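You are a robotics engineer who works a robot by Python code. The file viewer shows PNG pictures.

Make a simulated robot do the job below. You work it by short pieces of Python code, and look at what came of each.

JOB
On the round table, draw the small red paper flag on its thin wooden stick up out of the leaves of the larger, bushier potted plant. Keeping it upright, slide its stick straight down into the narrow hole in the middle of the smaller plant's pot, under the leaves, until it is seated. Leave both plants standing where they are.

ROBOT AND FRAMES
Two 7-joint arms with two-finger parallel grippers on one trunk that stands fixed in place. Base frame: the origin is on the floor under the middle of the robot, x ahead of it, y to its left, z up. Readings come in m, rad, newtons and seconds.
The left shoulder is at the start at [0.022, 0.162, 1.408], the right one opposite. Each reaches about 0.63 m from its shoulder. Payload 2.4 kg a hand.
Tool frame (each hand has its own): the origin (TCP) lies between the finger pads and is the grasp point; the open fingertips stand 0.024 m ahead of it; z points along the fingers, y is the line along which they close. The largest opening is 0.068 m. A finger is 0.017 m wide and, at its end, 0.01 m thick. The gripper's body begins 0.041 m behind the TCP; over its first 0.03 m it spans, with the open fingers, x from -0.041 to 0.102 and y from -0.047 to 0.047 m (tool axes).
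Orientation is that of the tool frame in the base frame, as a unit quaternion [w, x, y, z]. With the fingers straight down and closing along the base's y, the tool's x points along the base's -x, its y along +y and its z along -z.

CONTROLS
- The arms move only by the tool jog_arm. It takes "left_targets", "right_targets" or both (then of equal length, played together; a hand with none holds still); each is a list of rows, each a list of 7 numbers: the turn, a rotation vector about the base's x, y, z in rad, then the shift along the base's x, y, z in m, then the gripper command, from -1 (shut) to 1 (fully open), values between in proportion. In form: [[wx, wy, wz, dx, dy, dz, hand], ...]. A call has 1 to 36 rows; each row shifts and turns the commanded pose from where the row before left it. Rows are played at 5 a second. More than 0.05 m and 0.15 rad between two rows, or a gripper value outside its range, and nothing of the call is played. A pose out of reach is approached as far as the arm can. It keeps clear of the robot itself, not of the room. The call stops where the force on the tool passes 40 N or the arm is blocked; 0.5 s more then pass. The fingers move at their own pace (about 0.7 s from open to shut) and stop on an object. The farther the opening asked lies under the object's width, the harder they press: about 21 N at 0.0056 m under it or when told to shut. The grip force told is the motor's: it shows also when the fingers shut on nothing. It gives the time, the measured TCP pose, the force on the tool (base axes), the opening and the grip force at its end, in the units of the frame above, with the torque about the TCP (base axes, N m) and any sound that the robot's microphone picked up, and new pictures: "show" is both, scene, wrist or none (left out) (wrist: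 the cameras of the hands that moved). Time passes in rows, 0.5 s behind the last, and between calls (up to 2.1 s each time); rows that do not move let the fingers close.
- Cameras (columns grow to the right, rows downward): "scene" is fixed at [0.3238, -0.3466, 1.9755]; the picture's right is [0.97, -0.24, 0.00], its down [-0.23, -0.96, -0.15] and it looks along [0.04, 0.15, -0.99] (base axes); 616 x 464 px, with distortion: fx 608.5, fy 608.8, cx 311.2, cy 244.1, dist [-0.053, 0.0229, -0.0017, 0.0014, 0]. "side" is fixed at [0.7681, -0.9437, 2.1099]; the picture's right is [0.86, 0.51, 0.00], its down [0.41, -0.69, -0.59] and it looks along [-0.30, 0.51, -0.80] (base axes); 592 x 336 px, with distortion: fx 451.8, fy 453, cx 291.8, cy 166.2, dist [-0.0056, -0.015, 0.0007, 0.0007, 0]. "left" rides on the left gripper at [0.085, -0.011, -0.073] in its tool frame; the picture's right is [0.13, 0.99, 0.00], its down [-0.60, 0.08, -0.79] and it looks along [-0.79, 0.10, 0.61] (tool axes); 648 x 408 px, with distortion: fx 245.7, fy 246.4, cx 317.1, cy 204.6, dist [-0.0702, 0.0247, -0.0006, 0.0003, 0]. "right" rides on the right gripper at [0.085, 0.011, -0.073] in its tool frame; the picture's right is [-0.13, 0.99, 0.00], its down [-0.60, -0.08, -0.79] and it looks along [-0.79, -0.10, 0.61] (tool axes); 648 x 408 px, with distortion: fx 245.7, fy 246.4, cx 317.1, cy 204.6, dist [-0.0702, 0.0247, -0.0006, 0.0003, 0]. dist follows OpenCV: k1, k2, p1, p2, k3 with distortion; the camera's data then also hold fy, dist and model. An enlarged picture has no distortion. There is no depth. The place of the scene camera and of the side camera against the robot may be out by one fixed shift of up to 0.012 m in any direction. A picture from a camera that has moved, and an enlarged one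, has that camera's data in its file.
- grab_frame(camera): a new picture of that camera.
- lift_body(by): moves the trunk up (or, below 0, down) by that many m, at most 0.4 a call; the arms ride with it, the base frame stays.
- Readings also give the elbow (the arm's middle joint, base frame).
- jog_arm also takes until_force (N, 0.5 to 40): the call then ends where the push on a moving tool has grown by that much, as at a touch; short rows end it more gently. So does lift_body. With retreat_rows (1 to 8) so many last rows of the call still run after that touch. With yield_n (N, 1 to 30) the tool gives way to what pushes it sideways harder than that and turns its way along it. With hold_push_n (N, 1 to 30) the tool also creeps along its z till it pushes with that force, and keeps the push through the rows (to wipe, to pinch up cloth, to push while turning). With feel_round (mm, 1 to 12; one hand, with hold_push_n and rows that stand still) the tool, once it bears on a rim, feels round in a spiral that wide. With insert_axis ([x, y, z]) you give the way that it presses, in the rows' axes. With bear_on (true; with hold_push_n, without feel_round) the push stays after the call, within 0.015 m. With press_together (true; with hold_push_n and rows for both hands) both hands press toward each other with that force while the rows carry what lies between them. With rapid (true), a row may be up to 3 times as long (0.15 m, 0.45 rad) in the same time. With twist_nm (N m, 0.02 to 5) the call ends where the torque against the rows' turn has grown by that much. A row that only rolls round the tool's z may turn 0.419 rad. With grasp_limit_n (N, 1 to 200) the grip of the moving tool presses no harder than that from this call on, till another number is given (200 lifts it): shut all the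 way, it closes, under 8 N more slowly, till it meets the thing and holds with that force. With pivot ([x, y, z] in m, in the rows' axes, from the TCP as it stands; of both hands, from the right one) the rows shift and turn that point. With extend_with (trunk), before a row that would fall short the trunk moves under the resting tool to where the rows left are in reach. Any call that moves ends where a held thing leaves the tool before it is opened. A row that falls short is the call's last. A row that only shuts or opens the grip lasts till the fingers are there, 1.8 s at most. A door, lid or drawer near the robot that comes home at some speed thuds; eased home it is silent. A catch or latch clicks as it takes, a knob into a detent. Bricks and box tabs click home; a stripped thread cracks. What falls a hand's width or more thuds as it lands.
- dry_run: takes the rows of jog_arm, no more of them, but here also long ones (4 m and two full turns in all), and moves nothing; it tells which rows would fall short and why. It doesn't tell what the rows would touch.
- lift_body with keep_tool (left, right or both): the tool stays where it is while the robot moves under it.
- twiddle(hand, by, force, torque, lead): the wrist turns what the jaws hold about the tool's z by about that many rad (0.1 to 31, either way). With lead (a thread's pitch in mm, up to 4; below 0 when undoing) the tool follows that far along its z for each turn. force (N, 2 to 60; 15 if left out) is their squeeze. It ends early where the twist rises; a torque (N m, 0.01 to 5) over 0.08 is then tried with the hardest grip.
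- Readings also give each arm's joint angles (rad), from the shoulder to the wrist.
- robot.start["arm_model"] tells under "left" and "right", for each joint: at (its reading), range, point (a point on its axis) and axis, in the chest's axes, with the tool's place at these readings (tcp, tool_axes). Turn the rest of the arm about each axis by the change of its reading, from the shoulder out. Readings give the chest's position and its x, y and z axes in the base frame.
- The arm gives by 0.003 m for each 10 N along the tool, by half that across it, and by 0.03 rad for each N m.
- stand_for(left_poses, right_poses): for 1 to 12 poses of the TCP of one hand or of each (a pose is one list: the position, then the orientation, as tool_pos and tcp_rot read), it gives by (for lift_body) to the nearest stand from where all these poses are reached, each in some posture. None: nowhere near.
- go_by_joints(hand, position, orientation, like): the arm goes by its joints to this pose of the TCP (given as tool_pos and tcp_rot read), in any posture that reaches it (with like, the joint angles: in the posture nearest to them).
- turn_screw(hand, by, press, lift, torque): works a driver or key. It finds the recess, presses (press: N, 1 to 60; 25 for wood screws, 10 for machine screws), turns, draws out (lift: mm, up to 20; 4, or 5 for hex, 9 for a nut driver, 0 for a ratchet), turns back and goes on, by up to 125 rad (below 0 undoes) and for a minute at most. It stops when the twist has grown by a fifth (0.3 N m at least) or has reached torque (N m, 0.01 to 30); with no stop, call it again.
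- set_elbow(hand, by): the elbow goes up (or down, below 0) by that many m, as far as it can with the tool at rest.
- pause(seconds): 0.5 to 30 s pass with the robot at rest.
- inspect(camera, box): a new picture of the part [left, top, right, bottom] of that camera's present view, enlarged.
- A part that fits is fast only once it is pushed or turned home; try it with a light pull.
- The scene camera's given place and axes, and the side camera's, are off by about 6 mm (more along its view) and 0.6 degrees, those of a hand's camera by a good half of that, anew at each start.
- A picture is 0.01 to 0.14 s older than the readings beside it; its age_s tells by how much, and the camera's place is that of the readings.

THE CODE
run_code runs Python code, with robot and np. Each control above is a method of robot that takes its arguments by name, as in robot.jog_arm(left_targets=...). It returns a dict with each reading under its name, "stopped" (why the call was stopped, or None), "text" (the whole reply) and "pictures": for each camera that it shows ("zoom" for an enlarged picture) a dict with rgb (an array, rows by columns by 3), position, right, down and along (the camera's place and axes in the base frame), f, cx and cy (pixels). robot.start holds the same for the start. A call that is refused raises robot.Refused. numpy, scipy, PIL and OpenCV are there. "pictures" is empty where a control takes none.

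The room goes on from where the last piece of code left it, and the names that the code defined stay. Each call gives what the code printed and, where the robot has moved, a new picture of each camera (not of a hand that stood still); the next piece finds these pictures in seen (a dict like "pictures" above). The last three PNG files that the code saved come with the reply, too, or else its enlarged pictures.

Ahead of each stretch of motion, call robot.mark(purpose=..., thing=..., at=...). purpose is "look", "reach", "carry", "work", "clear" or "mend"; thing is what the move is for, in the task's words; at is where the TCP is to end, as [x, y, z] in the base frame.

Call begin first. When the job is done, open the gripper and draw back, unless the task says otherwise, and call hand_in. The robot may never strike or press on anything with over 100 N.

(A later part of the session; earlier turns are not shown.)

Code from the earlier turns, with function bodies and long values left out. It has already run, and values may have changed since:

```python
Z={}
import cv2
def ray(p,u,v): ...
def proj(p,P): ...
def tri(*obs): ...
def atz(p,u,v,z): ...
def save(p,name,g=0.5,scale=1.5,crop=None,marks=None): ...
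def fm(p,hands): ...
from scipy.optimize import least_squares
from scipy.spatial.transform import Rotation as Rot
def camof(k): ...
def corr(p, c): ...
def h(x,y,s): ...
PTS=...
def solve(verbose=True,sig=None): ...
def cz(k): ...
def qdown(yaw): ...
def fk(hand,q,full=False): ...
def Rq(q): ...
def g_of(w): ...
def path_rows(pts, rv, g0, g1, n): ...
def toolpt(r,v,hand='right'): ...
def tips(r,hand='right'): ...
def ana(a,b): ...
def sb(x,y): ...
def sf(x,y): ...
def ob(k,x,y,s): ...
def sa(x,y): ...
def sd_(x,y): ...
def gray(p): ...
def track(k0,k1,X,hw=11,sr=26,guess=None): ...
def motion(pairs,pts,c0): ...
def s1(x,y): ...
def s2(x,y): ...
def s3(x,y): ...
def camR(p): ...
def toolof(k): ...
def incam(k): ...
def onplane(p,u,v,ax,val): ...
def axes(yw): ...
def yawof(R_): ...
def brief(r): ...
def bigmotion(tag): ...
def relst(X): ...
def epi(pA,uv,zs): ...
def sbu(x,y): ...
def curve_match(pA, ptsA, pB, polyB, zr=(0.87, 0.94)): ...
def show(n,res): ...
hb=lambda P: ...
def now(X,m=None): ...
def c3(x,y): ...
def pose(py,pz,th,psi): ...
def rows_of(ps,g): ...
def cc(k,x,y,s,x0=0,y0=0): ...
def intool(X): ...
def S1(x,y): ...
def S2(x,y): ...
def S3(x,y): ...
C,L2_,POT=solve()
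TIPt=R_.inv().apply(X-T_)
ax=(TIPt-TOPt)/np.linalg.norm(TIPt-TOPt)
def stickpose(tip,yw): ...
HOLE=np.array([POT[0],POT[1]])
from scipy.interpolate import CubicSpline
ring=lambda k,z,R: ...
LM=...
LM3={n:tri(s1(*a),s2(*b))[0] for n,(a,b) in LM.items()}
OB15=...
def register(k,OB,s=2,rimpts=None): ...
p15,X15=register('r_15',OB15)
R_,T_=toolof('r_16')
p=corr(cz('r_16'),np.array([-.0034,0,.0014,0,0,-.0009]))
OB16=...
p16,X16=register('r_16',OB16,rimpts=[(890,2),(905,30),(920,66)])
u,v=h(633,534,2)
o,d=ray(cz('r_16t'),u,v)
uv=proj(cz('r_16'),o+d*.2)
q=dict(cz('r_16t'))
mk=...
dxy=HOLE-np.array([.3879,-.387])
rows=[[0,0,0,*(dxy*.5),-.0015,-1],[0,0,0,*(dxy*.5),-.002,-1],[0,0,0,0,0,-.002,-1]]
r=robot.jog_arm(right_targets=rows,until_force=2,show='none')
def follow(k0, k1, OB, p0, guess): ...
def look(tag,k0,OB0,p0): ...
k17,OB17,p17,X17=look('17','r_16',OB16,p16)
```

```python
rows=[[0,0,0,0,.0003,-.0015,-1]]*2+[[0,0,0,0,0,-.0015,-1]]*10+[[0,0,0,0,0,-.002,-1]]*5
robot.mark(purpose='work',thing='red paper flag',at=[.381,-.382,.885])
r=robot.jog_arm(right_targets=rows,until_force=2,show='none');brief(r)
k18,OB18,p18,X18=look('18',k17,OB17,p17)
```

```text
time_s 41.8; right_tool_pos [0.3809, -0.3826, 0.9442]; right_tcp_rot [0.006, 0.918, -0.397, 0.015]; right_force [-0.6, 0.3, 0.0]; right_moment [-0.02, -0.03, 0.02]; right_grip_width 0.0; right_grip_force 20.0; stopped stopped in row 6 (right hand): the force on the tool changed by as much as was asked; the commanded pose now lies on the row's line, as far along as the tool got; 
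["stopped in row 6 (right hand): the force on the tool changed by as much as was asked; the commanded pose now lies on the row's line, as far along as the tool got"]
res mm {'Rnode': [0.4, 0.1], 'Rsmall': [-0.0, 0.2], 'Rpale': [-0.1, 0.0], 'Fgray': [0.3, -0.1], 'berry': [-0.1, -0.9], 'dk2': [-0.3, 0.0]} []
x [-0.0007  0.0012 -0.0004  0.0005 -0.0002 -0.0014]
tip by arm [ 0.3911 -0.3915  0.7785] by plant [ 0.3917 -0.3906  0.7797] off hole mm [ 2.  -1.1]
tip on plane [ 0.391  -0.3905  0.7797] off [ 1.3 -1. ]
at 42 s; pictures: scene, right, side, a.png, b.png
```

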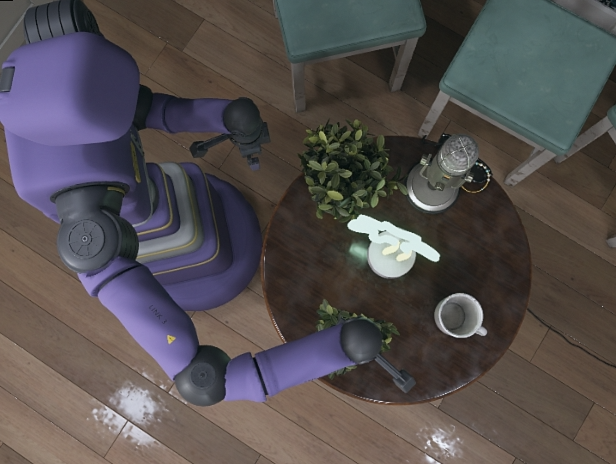

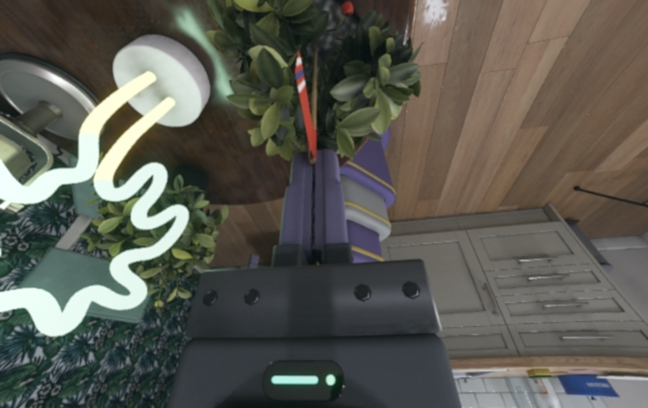

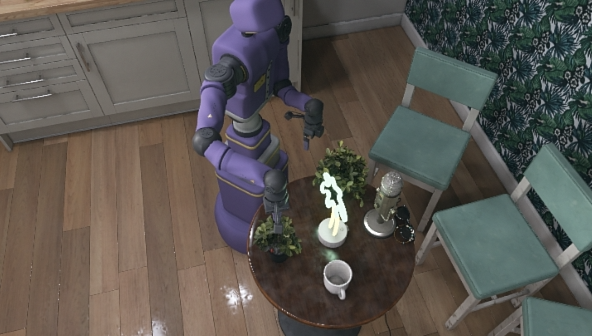

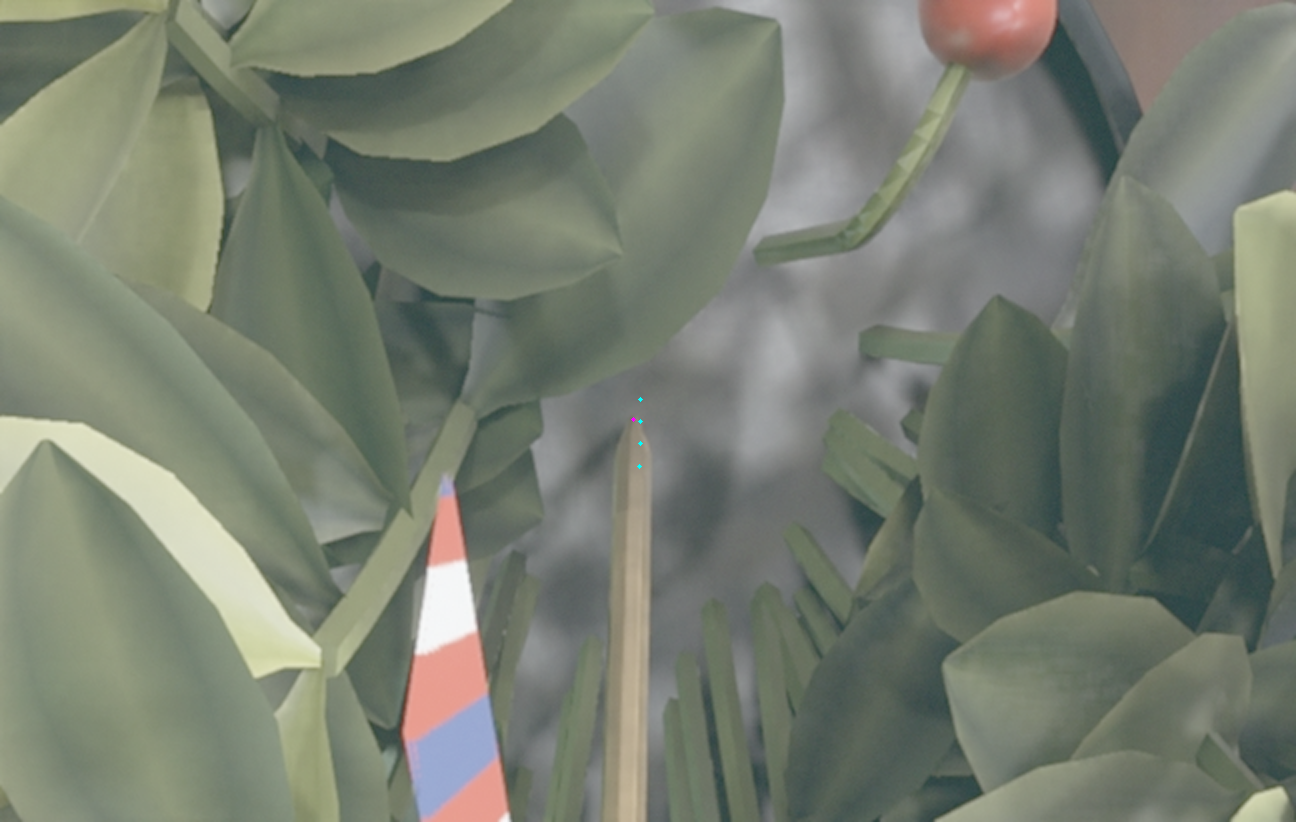

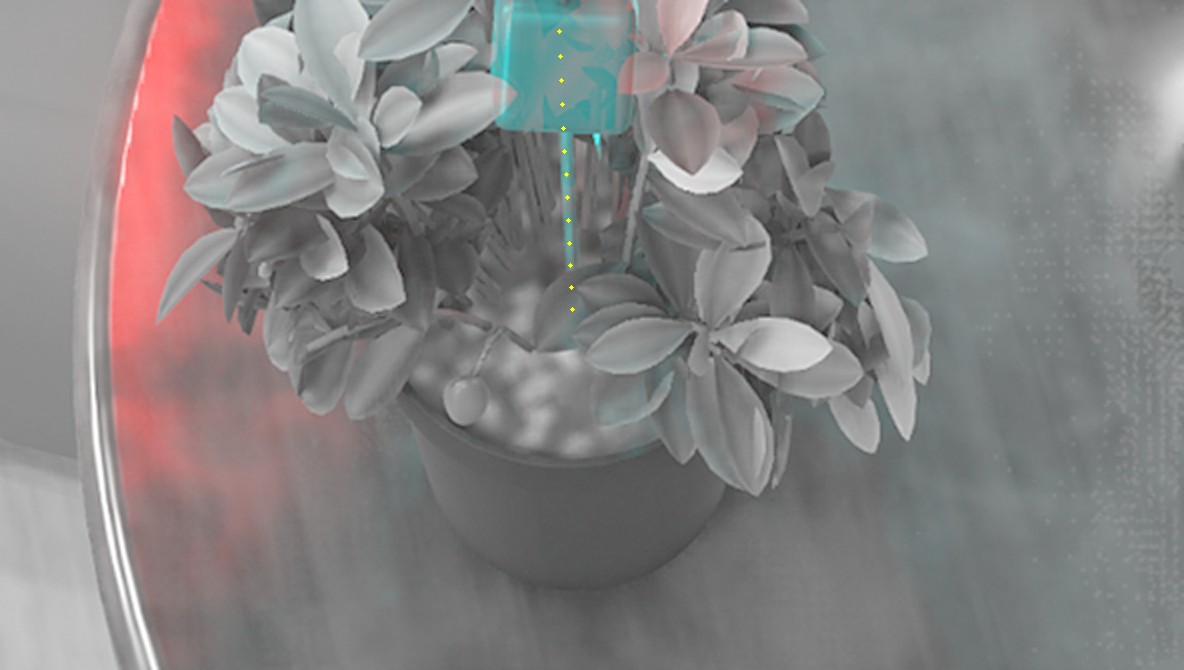

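```python
def ringm(p,z,R,step=3,c=(255,0,255)): return [(*proj(p,[HOLE[0]+R*np.cos(a),HOLE[1]+R*np.sin(a),z]),c) for a in np.radians(np.arange(0,360,step))]
save(Z['sc_sm'],'a.png',0.4,5,crop=(160,95,440,395),marks=ringm(cz('sc_sm'),POT[2],POT[3]))
save(Z['side_s2'],'b.png',0.4,5,crop=(180,170,390,310),marks=ringm(cz('side_s2'),POT[2],POT[3],5)+ringm(cz('side_s2'),POT[4],POT[5],5,(0,255,255)))
save(ana(Z['r_17t'],Z['r_18t']),'c.png',0.5,5,crop=(180,190,360,411))
```

```text
at 42 s; pictures: a.png, b.png, c.png
```

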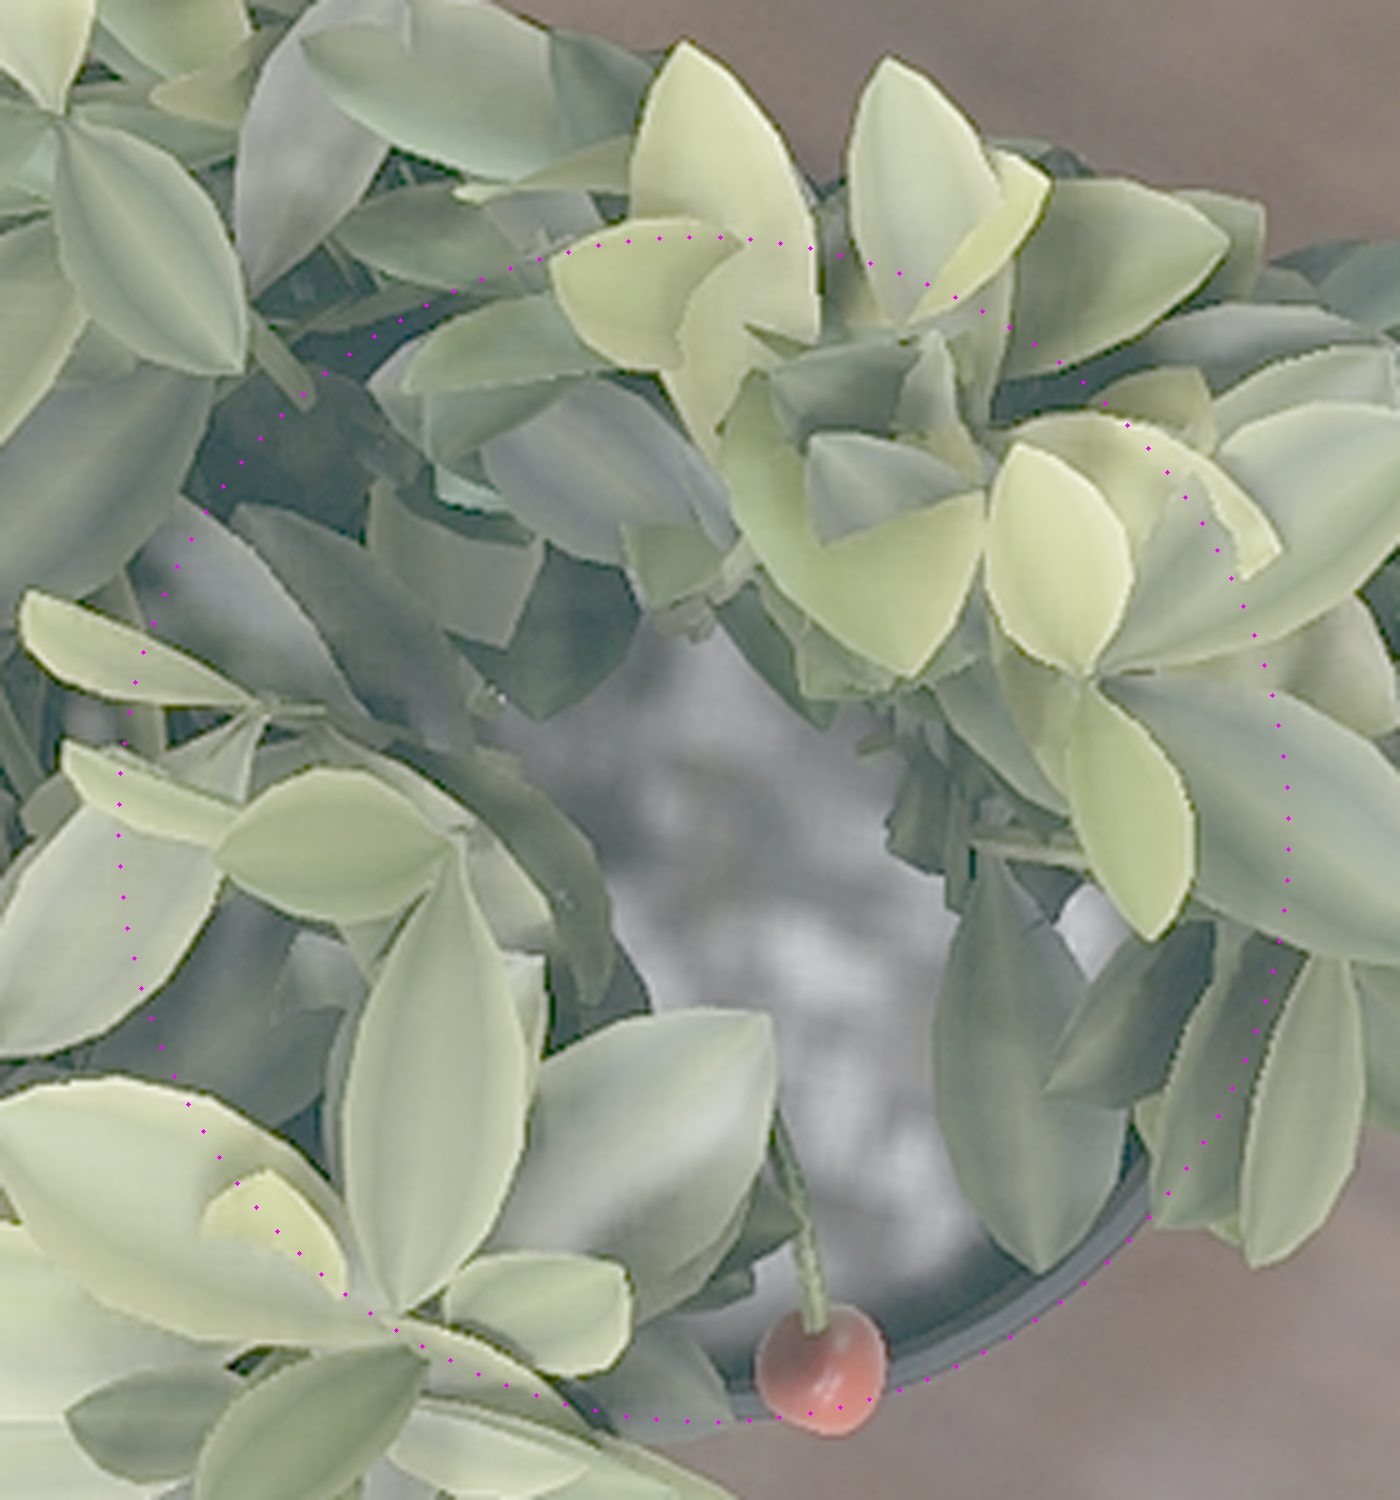

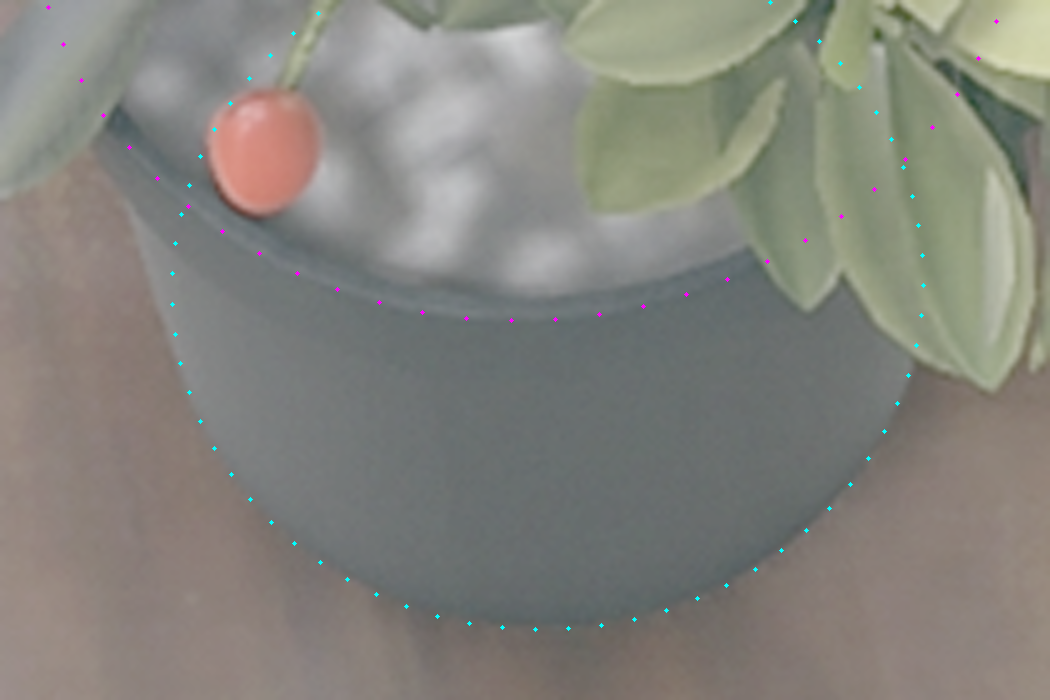

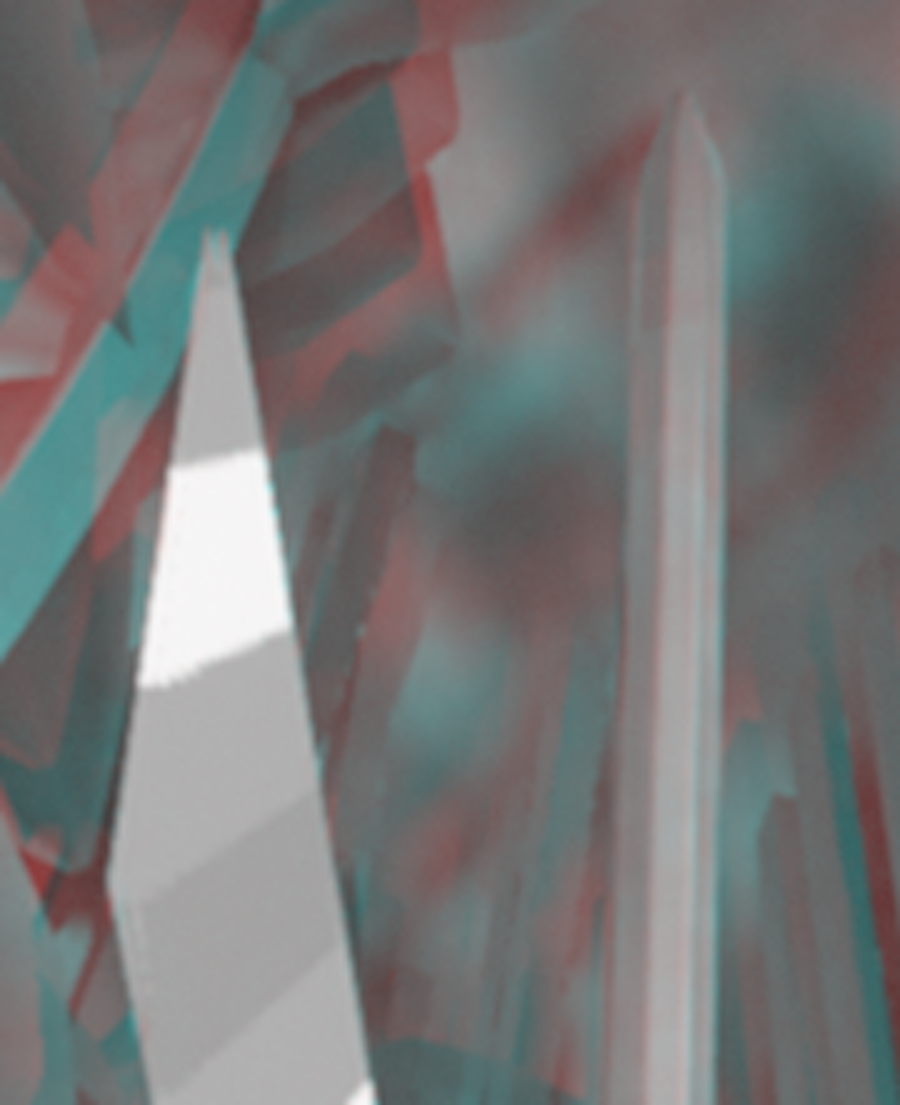

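```python
from scipy.ndimage import map_coordinates,gaussian_filter
def edgepts(k,poly,s,off=(0,0),w=4,n=24,sig=1.0,sign=None):
    P=np.array([h(*a,s) for a in poly])+off
    d=np.r_[0,np.cumsum(np.linalg.norm(np.diff(P,axis=0),axis=1))];f=CubicSpline(d,P)
    img=[gaussian_filter((Z[k]['rgb'][...,c]/255.)**.6,sig) for c in range(3)];out=[]
    for t in np.linspace(0,d[-1],n):
        p=f(t);tg=f(t,1);tg/=np.linalg.norm(tg);nr=np.array([tg[1],-tg[0]]);ts=np.arange(-w-1,w+1.01,.25)
        pr=np.array([np.mean([map_coordinates(im,[p[1]+ts*nr[1]+j*tg[1],p[0]+ts*nr[0]+j*tg[0]],order=1,mode='nearest') for j in range(-3,4)],0) for im in img])
        g=np.linalg.norm(pr[:,8:]-pr[:,:-8],axis=0);i=g.argmax()
        if 0<i<len(g)-1: out.append(p+nr*ts[4+i])
    return out
E={'base':[('side_s2',edgepts('side_s2',[(450,527),(480,560),(530,582),(580,589),(630,581),(680,555),(710,520)],2,w=3)),
 ('l_small',edgepts('l_small',[(330,67),(360,65),(420,78),(480,110),(540,160),(590,225),(615,280)],2)),
 ('r_pot1',edgepts('r_pot1',[(650,120),(700,114),(760,121),(820,141),(880,172),(930,213),(965,257)],2)),
 ('r_pot2',edgepts('r_pot2',[(600,124),(650,122),(720,141),(790,180),(860,238),(910,305),(936,375)],2))],
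 'rim':[('sc_s3',edgepts('sc_s3',[(730,757),(780,732),(830,700),(872,658)],2,w=3,n=14)),('sc_s2',edgepts('sc_s2',[(346,452),(380,434),(410,412),(436,386)],1,w=4,n=14)),
 ('r_16t',edgepts('r_16t',[(1075,5),(1097,50),(1119,105)],2,n=6)),('r_18t',edgepts('r_18t',[(1092,5),(1116,52),(1138,108)],2,n=6)),
 ('side_s2',[h(x,y,5)+np.array([180,170]) for x,y in[(189,205),(222,231),(259,254),(297,273),(337,290),(379,302),(422,312),(466,318),(511,320),(555,319),(599,314),(643,306),(686,294),(727,278)]]),
 ('l_small',[h(*a,2) for a in[(440,380),(460,415),(470,460),(462,497),(430,517),(400,519)]]),
 ('r_pot1',[h(*a,2) for a in[(660,434),(700,452),(750,481),(800,519)]]),('r_pot2',[h(*a,2) for a in[(640,392),(690,433),(740,484),(780,540)]])]}
def o2(k,x,y): return (k,*h(x,y,2))
PT={n:[S1(*a),S2(*b)] for n,(a,b) in LM.items() if n!='La2'}
PT['berry']=PTS['berry'][:];PT['dklow']=[S1(893,988),o2('side_s2',536,348)];PT['dk2']=[S1(903,878),o2('side_s2',578,285)];PT['Rbig']=[S1(1145,800),S2(878,893)]
for k,OB in(('r_15',OB15),('r_16',OB16),('r_17',OB17),('r_18',OB18)):
    for n,a in OB.items():
        if n in PT and n!='berry': PT[n].append(o2(k,*a))
PT['berry']+=[o2('r_18t',988,12)]
PT['Rpale'].append(S3(1001,1004));PT['Rsmall'].append(S3(755,1038))
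PT['T3']=[S1(153,335),S2(541,147),S3(165,713)]
PT['T5']=[S1(190,18),S2(765,85),S3(428,482),o2('r_pot2',222,220),o2('r_pot1',108,562),o2('l_small',242,357)]
for n,(a,b,c,d) in{'b1':((390,585),(730,443),(427,403),(290,398)),'b2':((640,702),(990,516),(633,642),(345,518)),'b3':((407,367),(750,226),(447,202),(362,268)),
  'b4':((240,266),(578,160),(330,12),(358,200)),'b5':((246,472),(595,345),(280,247),(228,268)),'b6':((92,742),(440,628),(152,420),(55,365))}.items():
    PT[n]=[o2('r_pot1',*a),S3(*b),o2('r_pot2',*c),o2('l_small',*d)]
PT['b7']=[o2('r_pot1',15,403),S3(355,313),o2('r_pot2',85,68),S1(62,222)]
grp=lambda k:{'sc':'scene','side':'side'}.get(k.split('_')[0],k.rstrip('t') if k[-1]=='t' else k)
def solve2(verbose=True):
    G=sorted({grp(o[0]) for v in PT.values() for o in v});names=list(PT);ng=len(G)
    base={k:cz(k) for k in {o[0] for v in PT.values() for o in v}|{k for v in E.values() for k,_ in v}}
    x0=np.r_[np.zeros(6*ng),np.concatenate([tri(*[(base[k],u,v) for k,u,v in PT[n]])[0] for n in names]),POT]
    def res(x,det=None):
        cam={k:corr(b,x[6*G.index(grp(k)):6*G.index(grp(k))+6]) for k,b in base.items()};r_=[]
        for i,g in enumerate(G):
            s=(.001,.001) if g in('scene','side') else(.002,.003);r_+=list(x[6*i:6*i+3]/s[0])+list(x[6*i+3:6*i+6]/s[1])
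        for i,n in enumerate(names):
            X=x[6*ng+3*i:6*ng+3*i+3];ee=[]
            for k,u,v in PT[n]:
                o,d=ray(cam[k],u,v);w=X-o;e=w-d*(w@d);e=np.array([e@cam[k]['right'],e@cam[k]['down']]);r_+=list(e/.0003);ee.append(round(np.linalg.norm(e)*1000,1))
            if det is not None: det.append((n,[float(a) for a in ee]))
        cx,cy,zr,rr,zb,rb=x[-6:]
        for n,(z,R) in{'rim':(zr,rr),'base':(zb,rb)}.items():
            for k,pts in E[n]:
                ee=[]
                for u,v in pts:
                    o,d=ray(cam[k],u,v);q=o+d*(z-o[2])/d[2];n2=q[:2]-[cx,cy];dist=np.linalg.norm(n2);n2/=dist;ee.append((dist-R)/np.sqrt(1+(n2@d[:2]/d[2])**2))
                r_+=list(np.array(ee)/(.0002*np.sqrt(len(ee)/4)))
                if det is not None: det.append((n,k,np.round(np.array(ee)[::2]*1000,1)))
        return np.array(r_)
    so=least_squares(res,x0,loss='soft_l1',x_scale=.001,max_nfev=30);x=so.x
    det=[];res(x,det)
    if verbose:
        for d in det: print(*d)
    cam={k:corr(b,x[6*G.index(grp(k)):6*G.index(grp(k))+6]) for k,b in base.items()}
    print('pot',np.round(x[-6:],4))
    return cam,{n:x[6*ng+3*i:6*ng+3*i+3] for i,n in enumerate(names)},x[-6:]
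cam2,LM3b,POT2=solve2()
def tipof(k,p):
    R_,T_=toolof(k);q=cz(k);c=camR(q).inv().apply(T_+R_.apply(TIPt)-q['position']);Xr=p['position']+camR(p).apply(c);return atz(p,*uv,Xr[2])
for k in('r_16','r_17','r_18'): X=tipof(k,cam2[k]);print(k,X,np.round((X[:2]-POT2[:2])*1000,1))
```

```text
Rnode [0.6, 0.2, 0.1, 0.1, 0.1, 0.2]
Rbright [0.1, 0.3, 0.1, 0.3]
Rsmall [0.4, 0.3, 0.2, 0.1, 0.0, 0.0, 0.6]
Rpale [0.2, 0.1, 0.1, 0.1, 0.1, 0.1, 0.1]
Fgray [0.3, 0.2, 0.1, 0.2, 0.1, 0.1]
T4 [0.3, 0.5, 0.0]
Qbright [0.0, 0.1, 0.2]
Qpale [0.0, 0.0, 0.1]
Fbig [0.1, 0.4, 0.1, 0.2]
berry [0.1, 0.1, 0.7]
dklow [0.2, 0.1, 0.1]
dk2 [0.4, 0.1, 0.2, 0.2, 0.1]
Rbig [0.5, 0.5, 0.2]
T3 [0.1, 0.1, 0.1]
T5 [0.1, 0.1, 0.2, 0.4, 0.3, 0.2]
b1 [0.1, 0.2, 0.1, 0.2]
b2 [0.5, 0.5, 0.1, 0.2]
b3 [0.2, 0.0, 0.1, 0.3]
b4 [0.1, 0.2, 0.1, 0.2]
b5 [0.0, 0.2, 0.1, 0.4]
b6 [0.8, 0.2, 0.6, 3.1]
b7 [0.2, 0.2, 0.2, 0.1]
rim sc_s3 [-0.   0.   0.   0.   0.   0.   0.1]
rim sc_s2 [-0.1 -0.  -0.1 -0.  -0.1 -0.1 -0. ]
rim r_16t [ 0. -0.  0.]
rim r_18t [ 0.1 -0.   0. ]
rim side_s2 [-0.1  0.   0.1  0.  -0.  -0.1 -0.1]
rim l_small [-0.  -0.1  0.3]
rim r_pot1 [ 0.1 -0.1]
rim r_pot2 [0.1 0.1]
base side_s2 [ 0.2 -0.1  0.2  0.2  0.1  0.  -0.   0.  -0.  -0.  -0.1  0.1]
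base l_small [ 0.  -0.2  1.1  1.4 -0.1 -0.2 -0.2 -0.1 -0.2 -0.1 -0.2 -0.1]
base r_pot1 [-0.1 -0.4 -0.4  0.3 -0.4  0.6 -0.8  0.7  0.6 -1.  -1.3]
base r_pot2 [ 0.   0.  -0.1 -0.2 -0.2 -0.   1.1 -0.3  0.7 -0.2]
pot [ 0.3895 -0.3902  0.7818  0.0421  0.7011  0.0327]
r_16 [ 0.3877 -0.3881  0.7898] [-1.8  2.1]
r_17 [ 0.3895 -0.3917  0.7846] [ 0.  -1.5]
r_18 [ 0.3909 -0.3915  0.7795] [ 1.4 -1.3]
at 42 s; pictures: none, as the robot has not moved
```

```python
HOLE=POT2[:2].copy();POT=POT2;LM3.update({n:X for n,X in LM3b.items() if n in LM3})
dxy=np.array([-.0014,.0013])
rows=[[0,0,0,0,0,.0012,-1],[0,0,0,*(dxy*.6),.0003,-1],[0,0,0,*(dxy*.4),-.0005,-1]]+[[0,0,0,0,0,-.0012,-1]]*5+[[0,0,0,0,0,-.002,-1]]*8
r=robot.jog_arm(right_targets=rows,until_force=2.5,show='none');brief(r)
k19,OB19,p19,X19=look('19',k18,OB18,cam2['r_18'])
```

```text
time_s 45.3; right_tool_pos [0.3807, -0.3814, 0.9238]; right_tcp_rot [0.006, 0.918, -0.397, 0.015]; right_force [0.4, -0.1, 0.3]; right_moment [0.01, 0.01, 0.02]; right_grip_width 0.0; right_grip_force 20.8; stopped None; 
[]
res mm {'Rsmall': [-0.4, 0.7], 'Fgray': [0.3, -0.2], 'berry': [-0.2, -0.7], 'dk2': [0.2, 0.2]} []
x [-0.0024  0.0015 -0.0006  0.0003 -0.     -0.0005]
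tip by arm [ 0.3889 -0.3928  0.7593] by plant [ 0.3907 -0.391   0.7609] off hole mm [ 1.2 -0.8]
tip on plane [ 0.39   -0.3909  0.7609] off [ 0.5 -0.7]
at 45 s; pictures: scene, right, side, a.png, b.png
```

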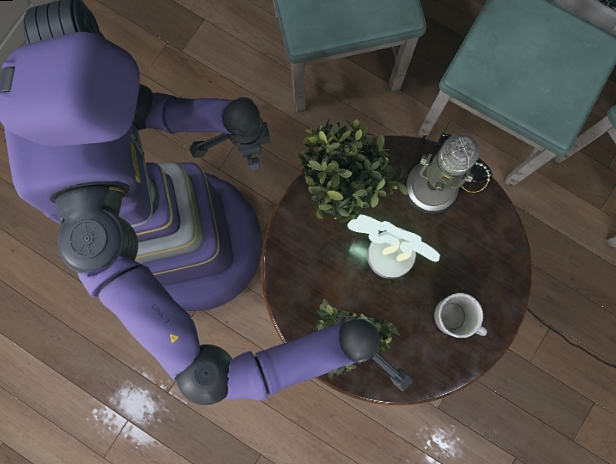

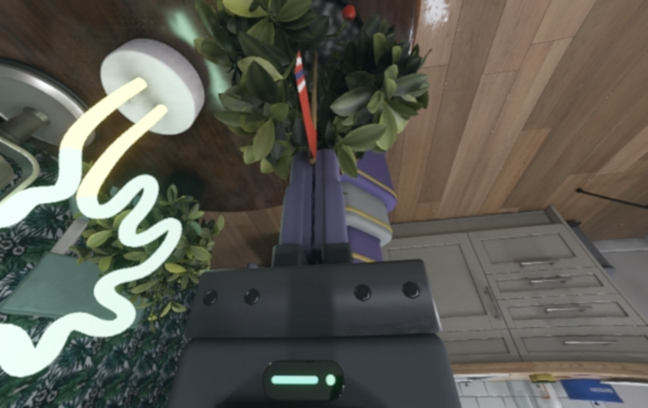

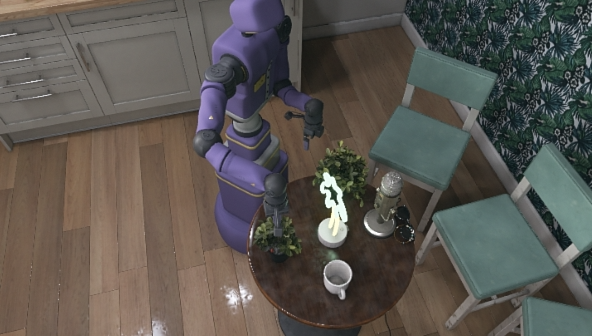

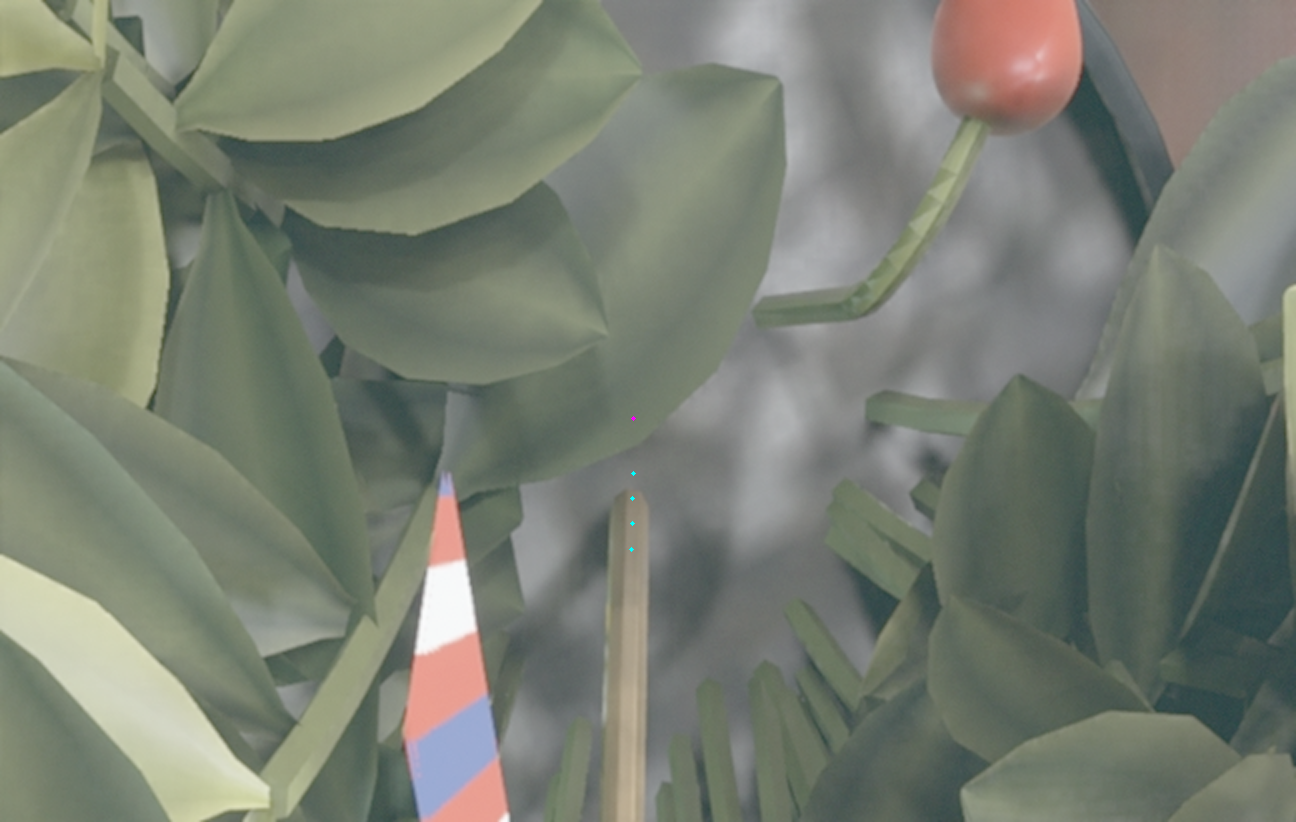

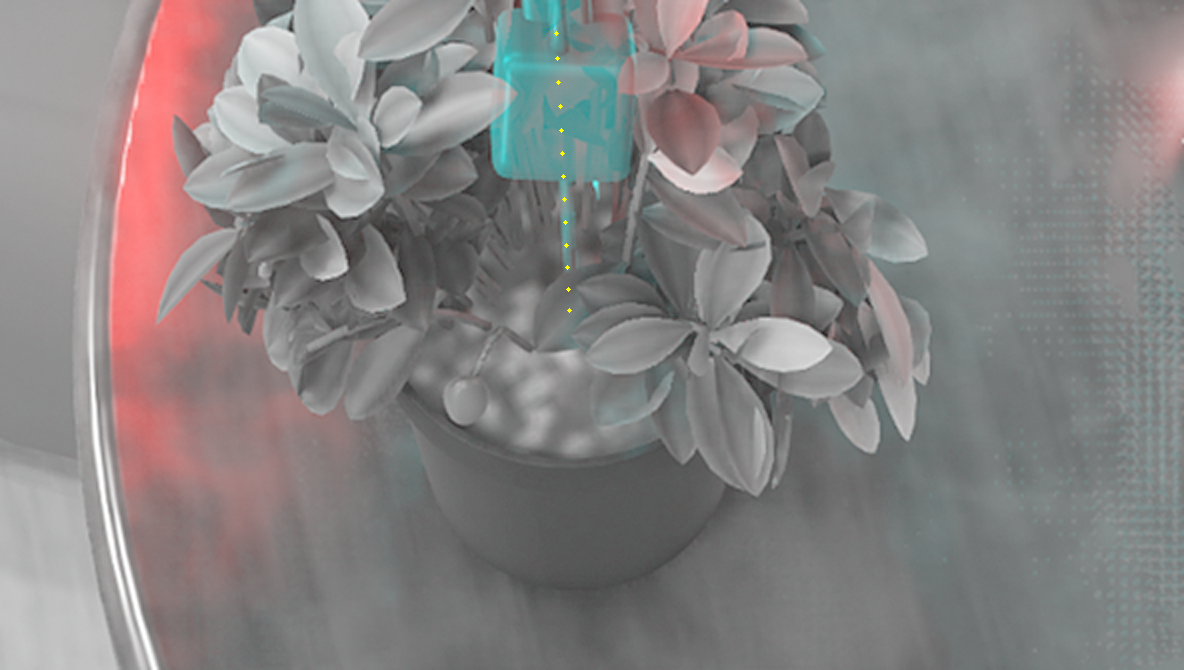

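```python
def rel2(X,hd): a=np.radians(hd);d=X[:2]-HOLE;return [round(float(d@[np.cos(a),np.sin(a)])*1000,1),round(float(d@[np.sin(a),-np.cos(a)])*1000,1),round(float(X[2]),3)]
def s1u(x,y): return S1(x,y)[1:]
res_=curve_match(cam2['sc_sm'],[s1u(*a) for a in[(817,630),(780,612),(745,585),(715,535),(703,490)]],cam2['r_15'],hb([(520,337),(552,340),(562,385),(560,440),(540,468)]),zr=(.86,.92))
res2=curve_match(cam2['sc_sm'],[s1u(*a) for a in[(731,835),(690,830),(640,845),(598,865)]],cam2['r_15'],hb([(734,203),(760,243),(820,272),(870,255)]),zr=(.84,.9))
res3=curve_match(cam2['sc_sm'],[s1u(*a) for a in[(660,560),(600,545),(562,500)]],cam2['r_15'],hb([(575,350),(610,385),(620,440),(608,490)]),zr=(.83,.9))
res4=curve_match(cam2['sc_sm'],[s1u(*a) for a in[(543,735),(510,695),(465,688),(420,705)]],cam2['r_15'],hb([(790,320),(755,330),(755,400),(775,425),(772,500),(810,565)]),zr=(.84,.91))
for hd in(133,137):
    for n,rs in(('olive',res_),('Fgray',res2),('blue',res3),('L',res4)): print(hd,n,[(rel2(X,hd),round(float(d),1)) for d,X in rs])
```

```text
133 olive [([1.8, 13.3, 0.893], 0.1), ([6.0, 12.7, 0.893], 0.0), ([10.0, 13.4, 0.882], 1.0), ([15.9, 15.9, 0.886], 0.1), ([19.4, 19.4, 0.88], 4.3)]
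133 Fgray [([-4.0, -9.8, 0.876], 0.2), ([-0.2, -11.9, 0.874], 0.1), ([3.3, -16.3, 0.872], 0.1), ([5.7, -20.7, 0.869], 0.2)]
133 blue [([17.5, 11.2, 0.854], 0.1), ([24.4, 8.7, 0.86], 0.8), ([30.1, 10.8, 0.85], 0.0)]
133 L [([20.7, -12.7, 0.906], 0.1), ([22.4, -10.5, 0.842], 0.0), ([29.3, -13.1, 0.884], 0.1), ([32.5, -17.3, 0.888], 7.1)]
137 olive [([0.8, 13.4, 0.893], 0.1), ([5.2, 13.1, 0.893], 0.0), ([9.1, 14.1, 0.882], 1.0), ([14.8, 16.9, 0.886], 0.1), ([18.0, 20.7, 0.88], 4.3)]
137 Fgray [([-3.3, -10.1, 0.876], 0.2), ([0.6, -11.8, 0.874], 0.1), ([4.4, -16.0, 0.872], 0.1), ([7.2, -20.3, 0.869], 0.2)]
137 blue [([16.7, 12.4, 0.854], 0.1), ([23.7, 10.4, 0.86], 0.8), ([29.3, 12.9, 0.85], 0.0)]
137 L [([21.6, -11.3, 0.906], 0.1), ([23.1, -8.9, 0.842], 0.0), ([30.1, -11.0, 0.884], 0.1), ([33.7, -15.0, 0.888], 7.1)]
at 45 s; pictures: none, as the robot has not moved
```

```python
R_,T_=toolof('r_19');Hp=np.array([*HOLE,.765])
ps=[]
n=27
for i in range(n+1):
    a=min(1,i/5);Rr=Rot.from_rotvec(np.array([.68,-.73,0])*.009*a)*Rot.from_rotvec([0,0,np.radians(2)*a])
    piv=(T_+R_.apply(TIPt)).copy();piv[2]=.765
    ps.append((Rr*R_,piv+Rr.apply(T_-piv+[0,0,-.002*i])))
robot.mark(purpose='work',thing='red paper flag',at=[.381,-.382,.885])
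r=robot.jog_arm(right_targets=rows_of(ps,-1),until_force=3,show='none');brief(r)
Z['r_20']=robot.inspect(camera='right',box=[215,20,415,220])['pictures']['zoom']
Z['r_20t']=robot.inspect(camera='right',box=[262,30,372,100])['pictures']['zoom']
Z['side_20']=robot.inspect(camera='side',box=[252,225,308,268])['pictures']['zoom']
R_,T_=toolof('r_20');print(T_,'tip',T_+R_.apply(TIPt))
save(Z['r_20'],'a.png',0.5,3,crop=(120,0,530,411))
save(ana(Z['side_s2'],Z['side_20']),'b.png',0.5,2)
save(Z['r_20t'],'c.png',0.5,2)
```

```text
time_s 48.2; right_tool_pos [0.3782, -0.382, 0.9019]; right_tcp_rot [0.003, 0.924, -0.381, 0.018]; right_force [-0.1, 0.0, -1.0]; right_moment [-0.03, -0.03, 0.03]; right_grip_width 0.0; right_grip_force 20.7; stopped stopped in row 12 (right hand): the force on the tool changed by as much as was asked; the commanded pose now lies on the row's line, as far along as the tool got; 
["stopped in row 12 (right hand): the force on the tool changed by as much as was asked; the commanded pose now lies on the row's line, as far along as the tool got"]
[ 0.37856482 -0.38187707  0.90234296] tip [ 0.38863454 -0.39072506  0.73811265]
at 48 s; pictures: scene, right, side, a.png, b.png, c.png
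```

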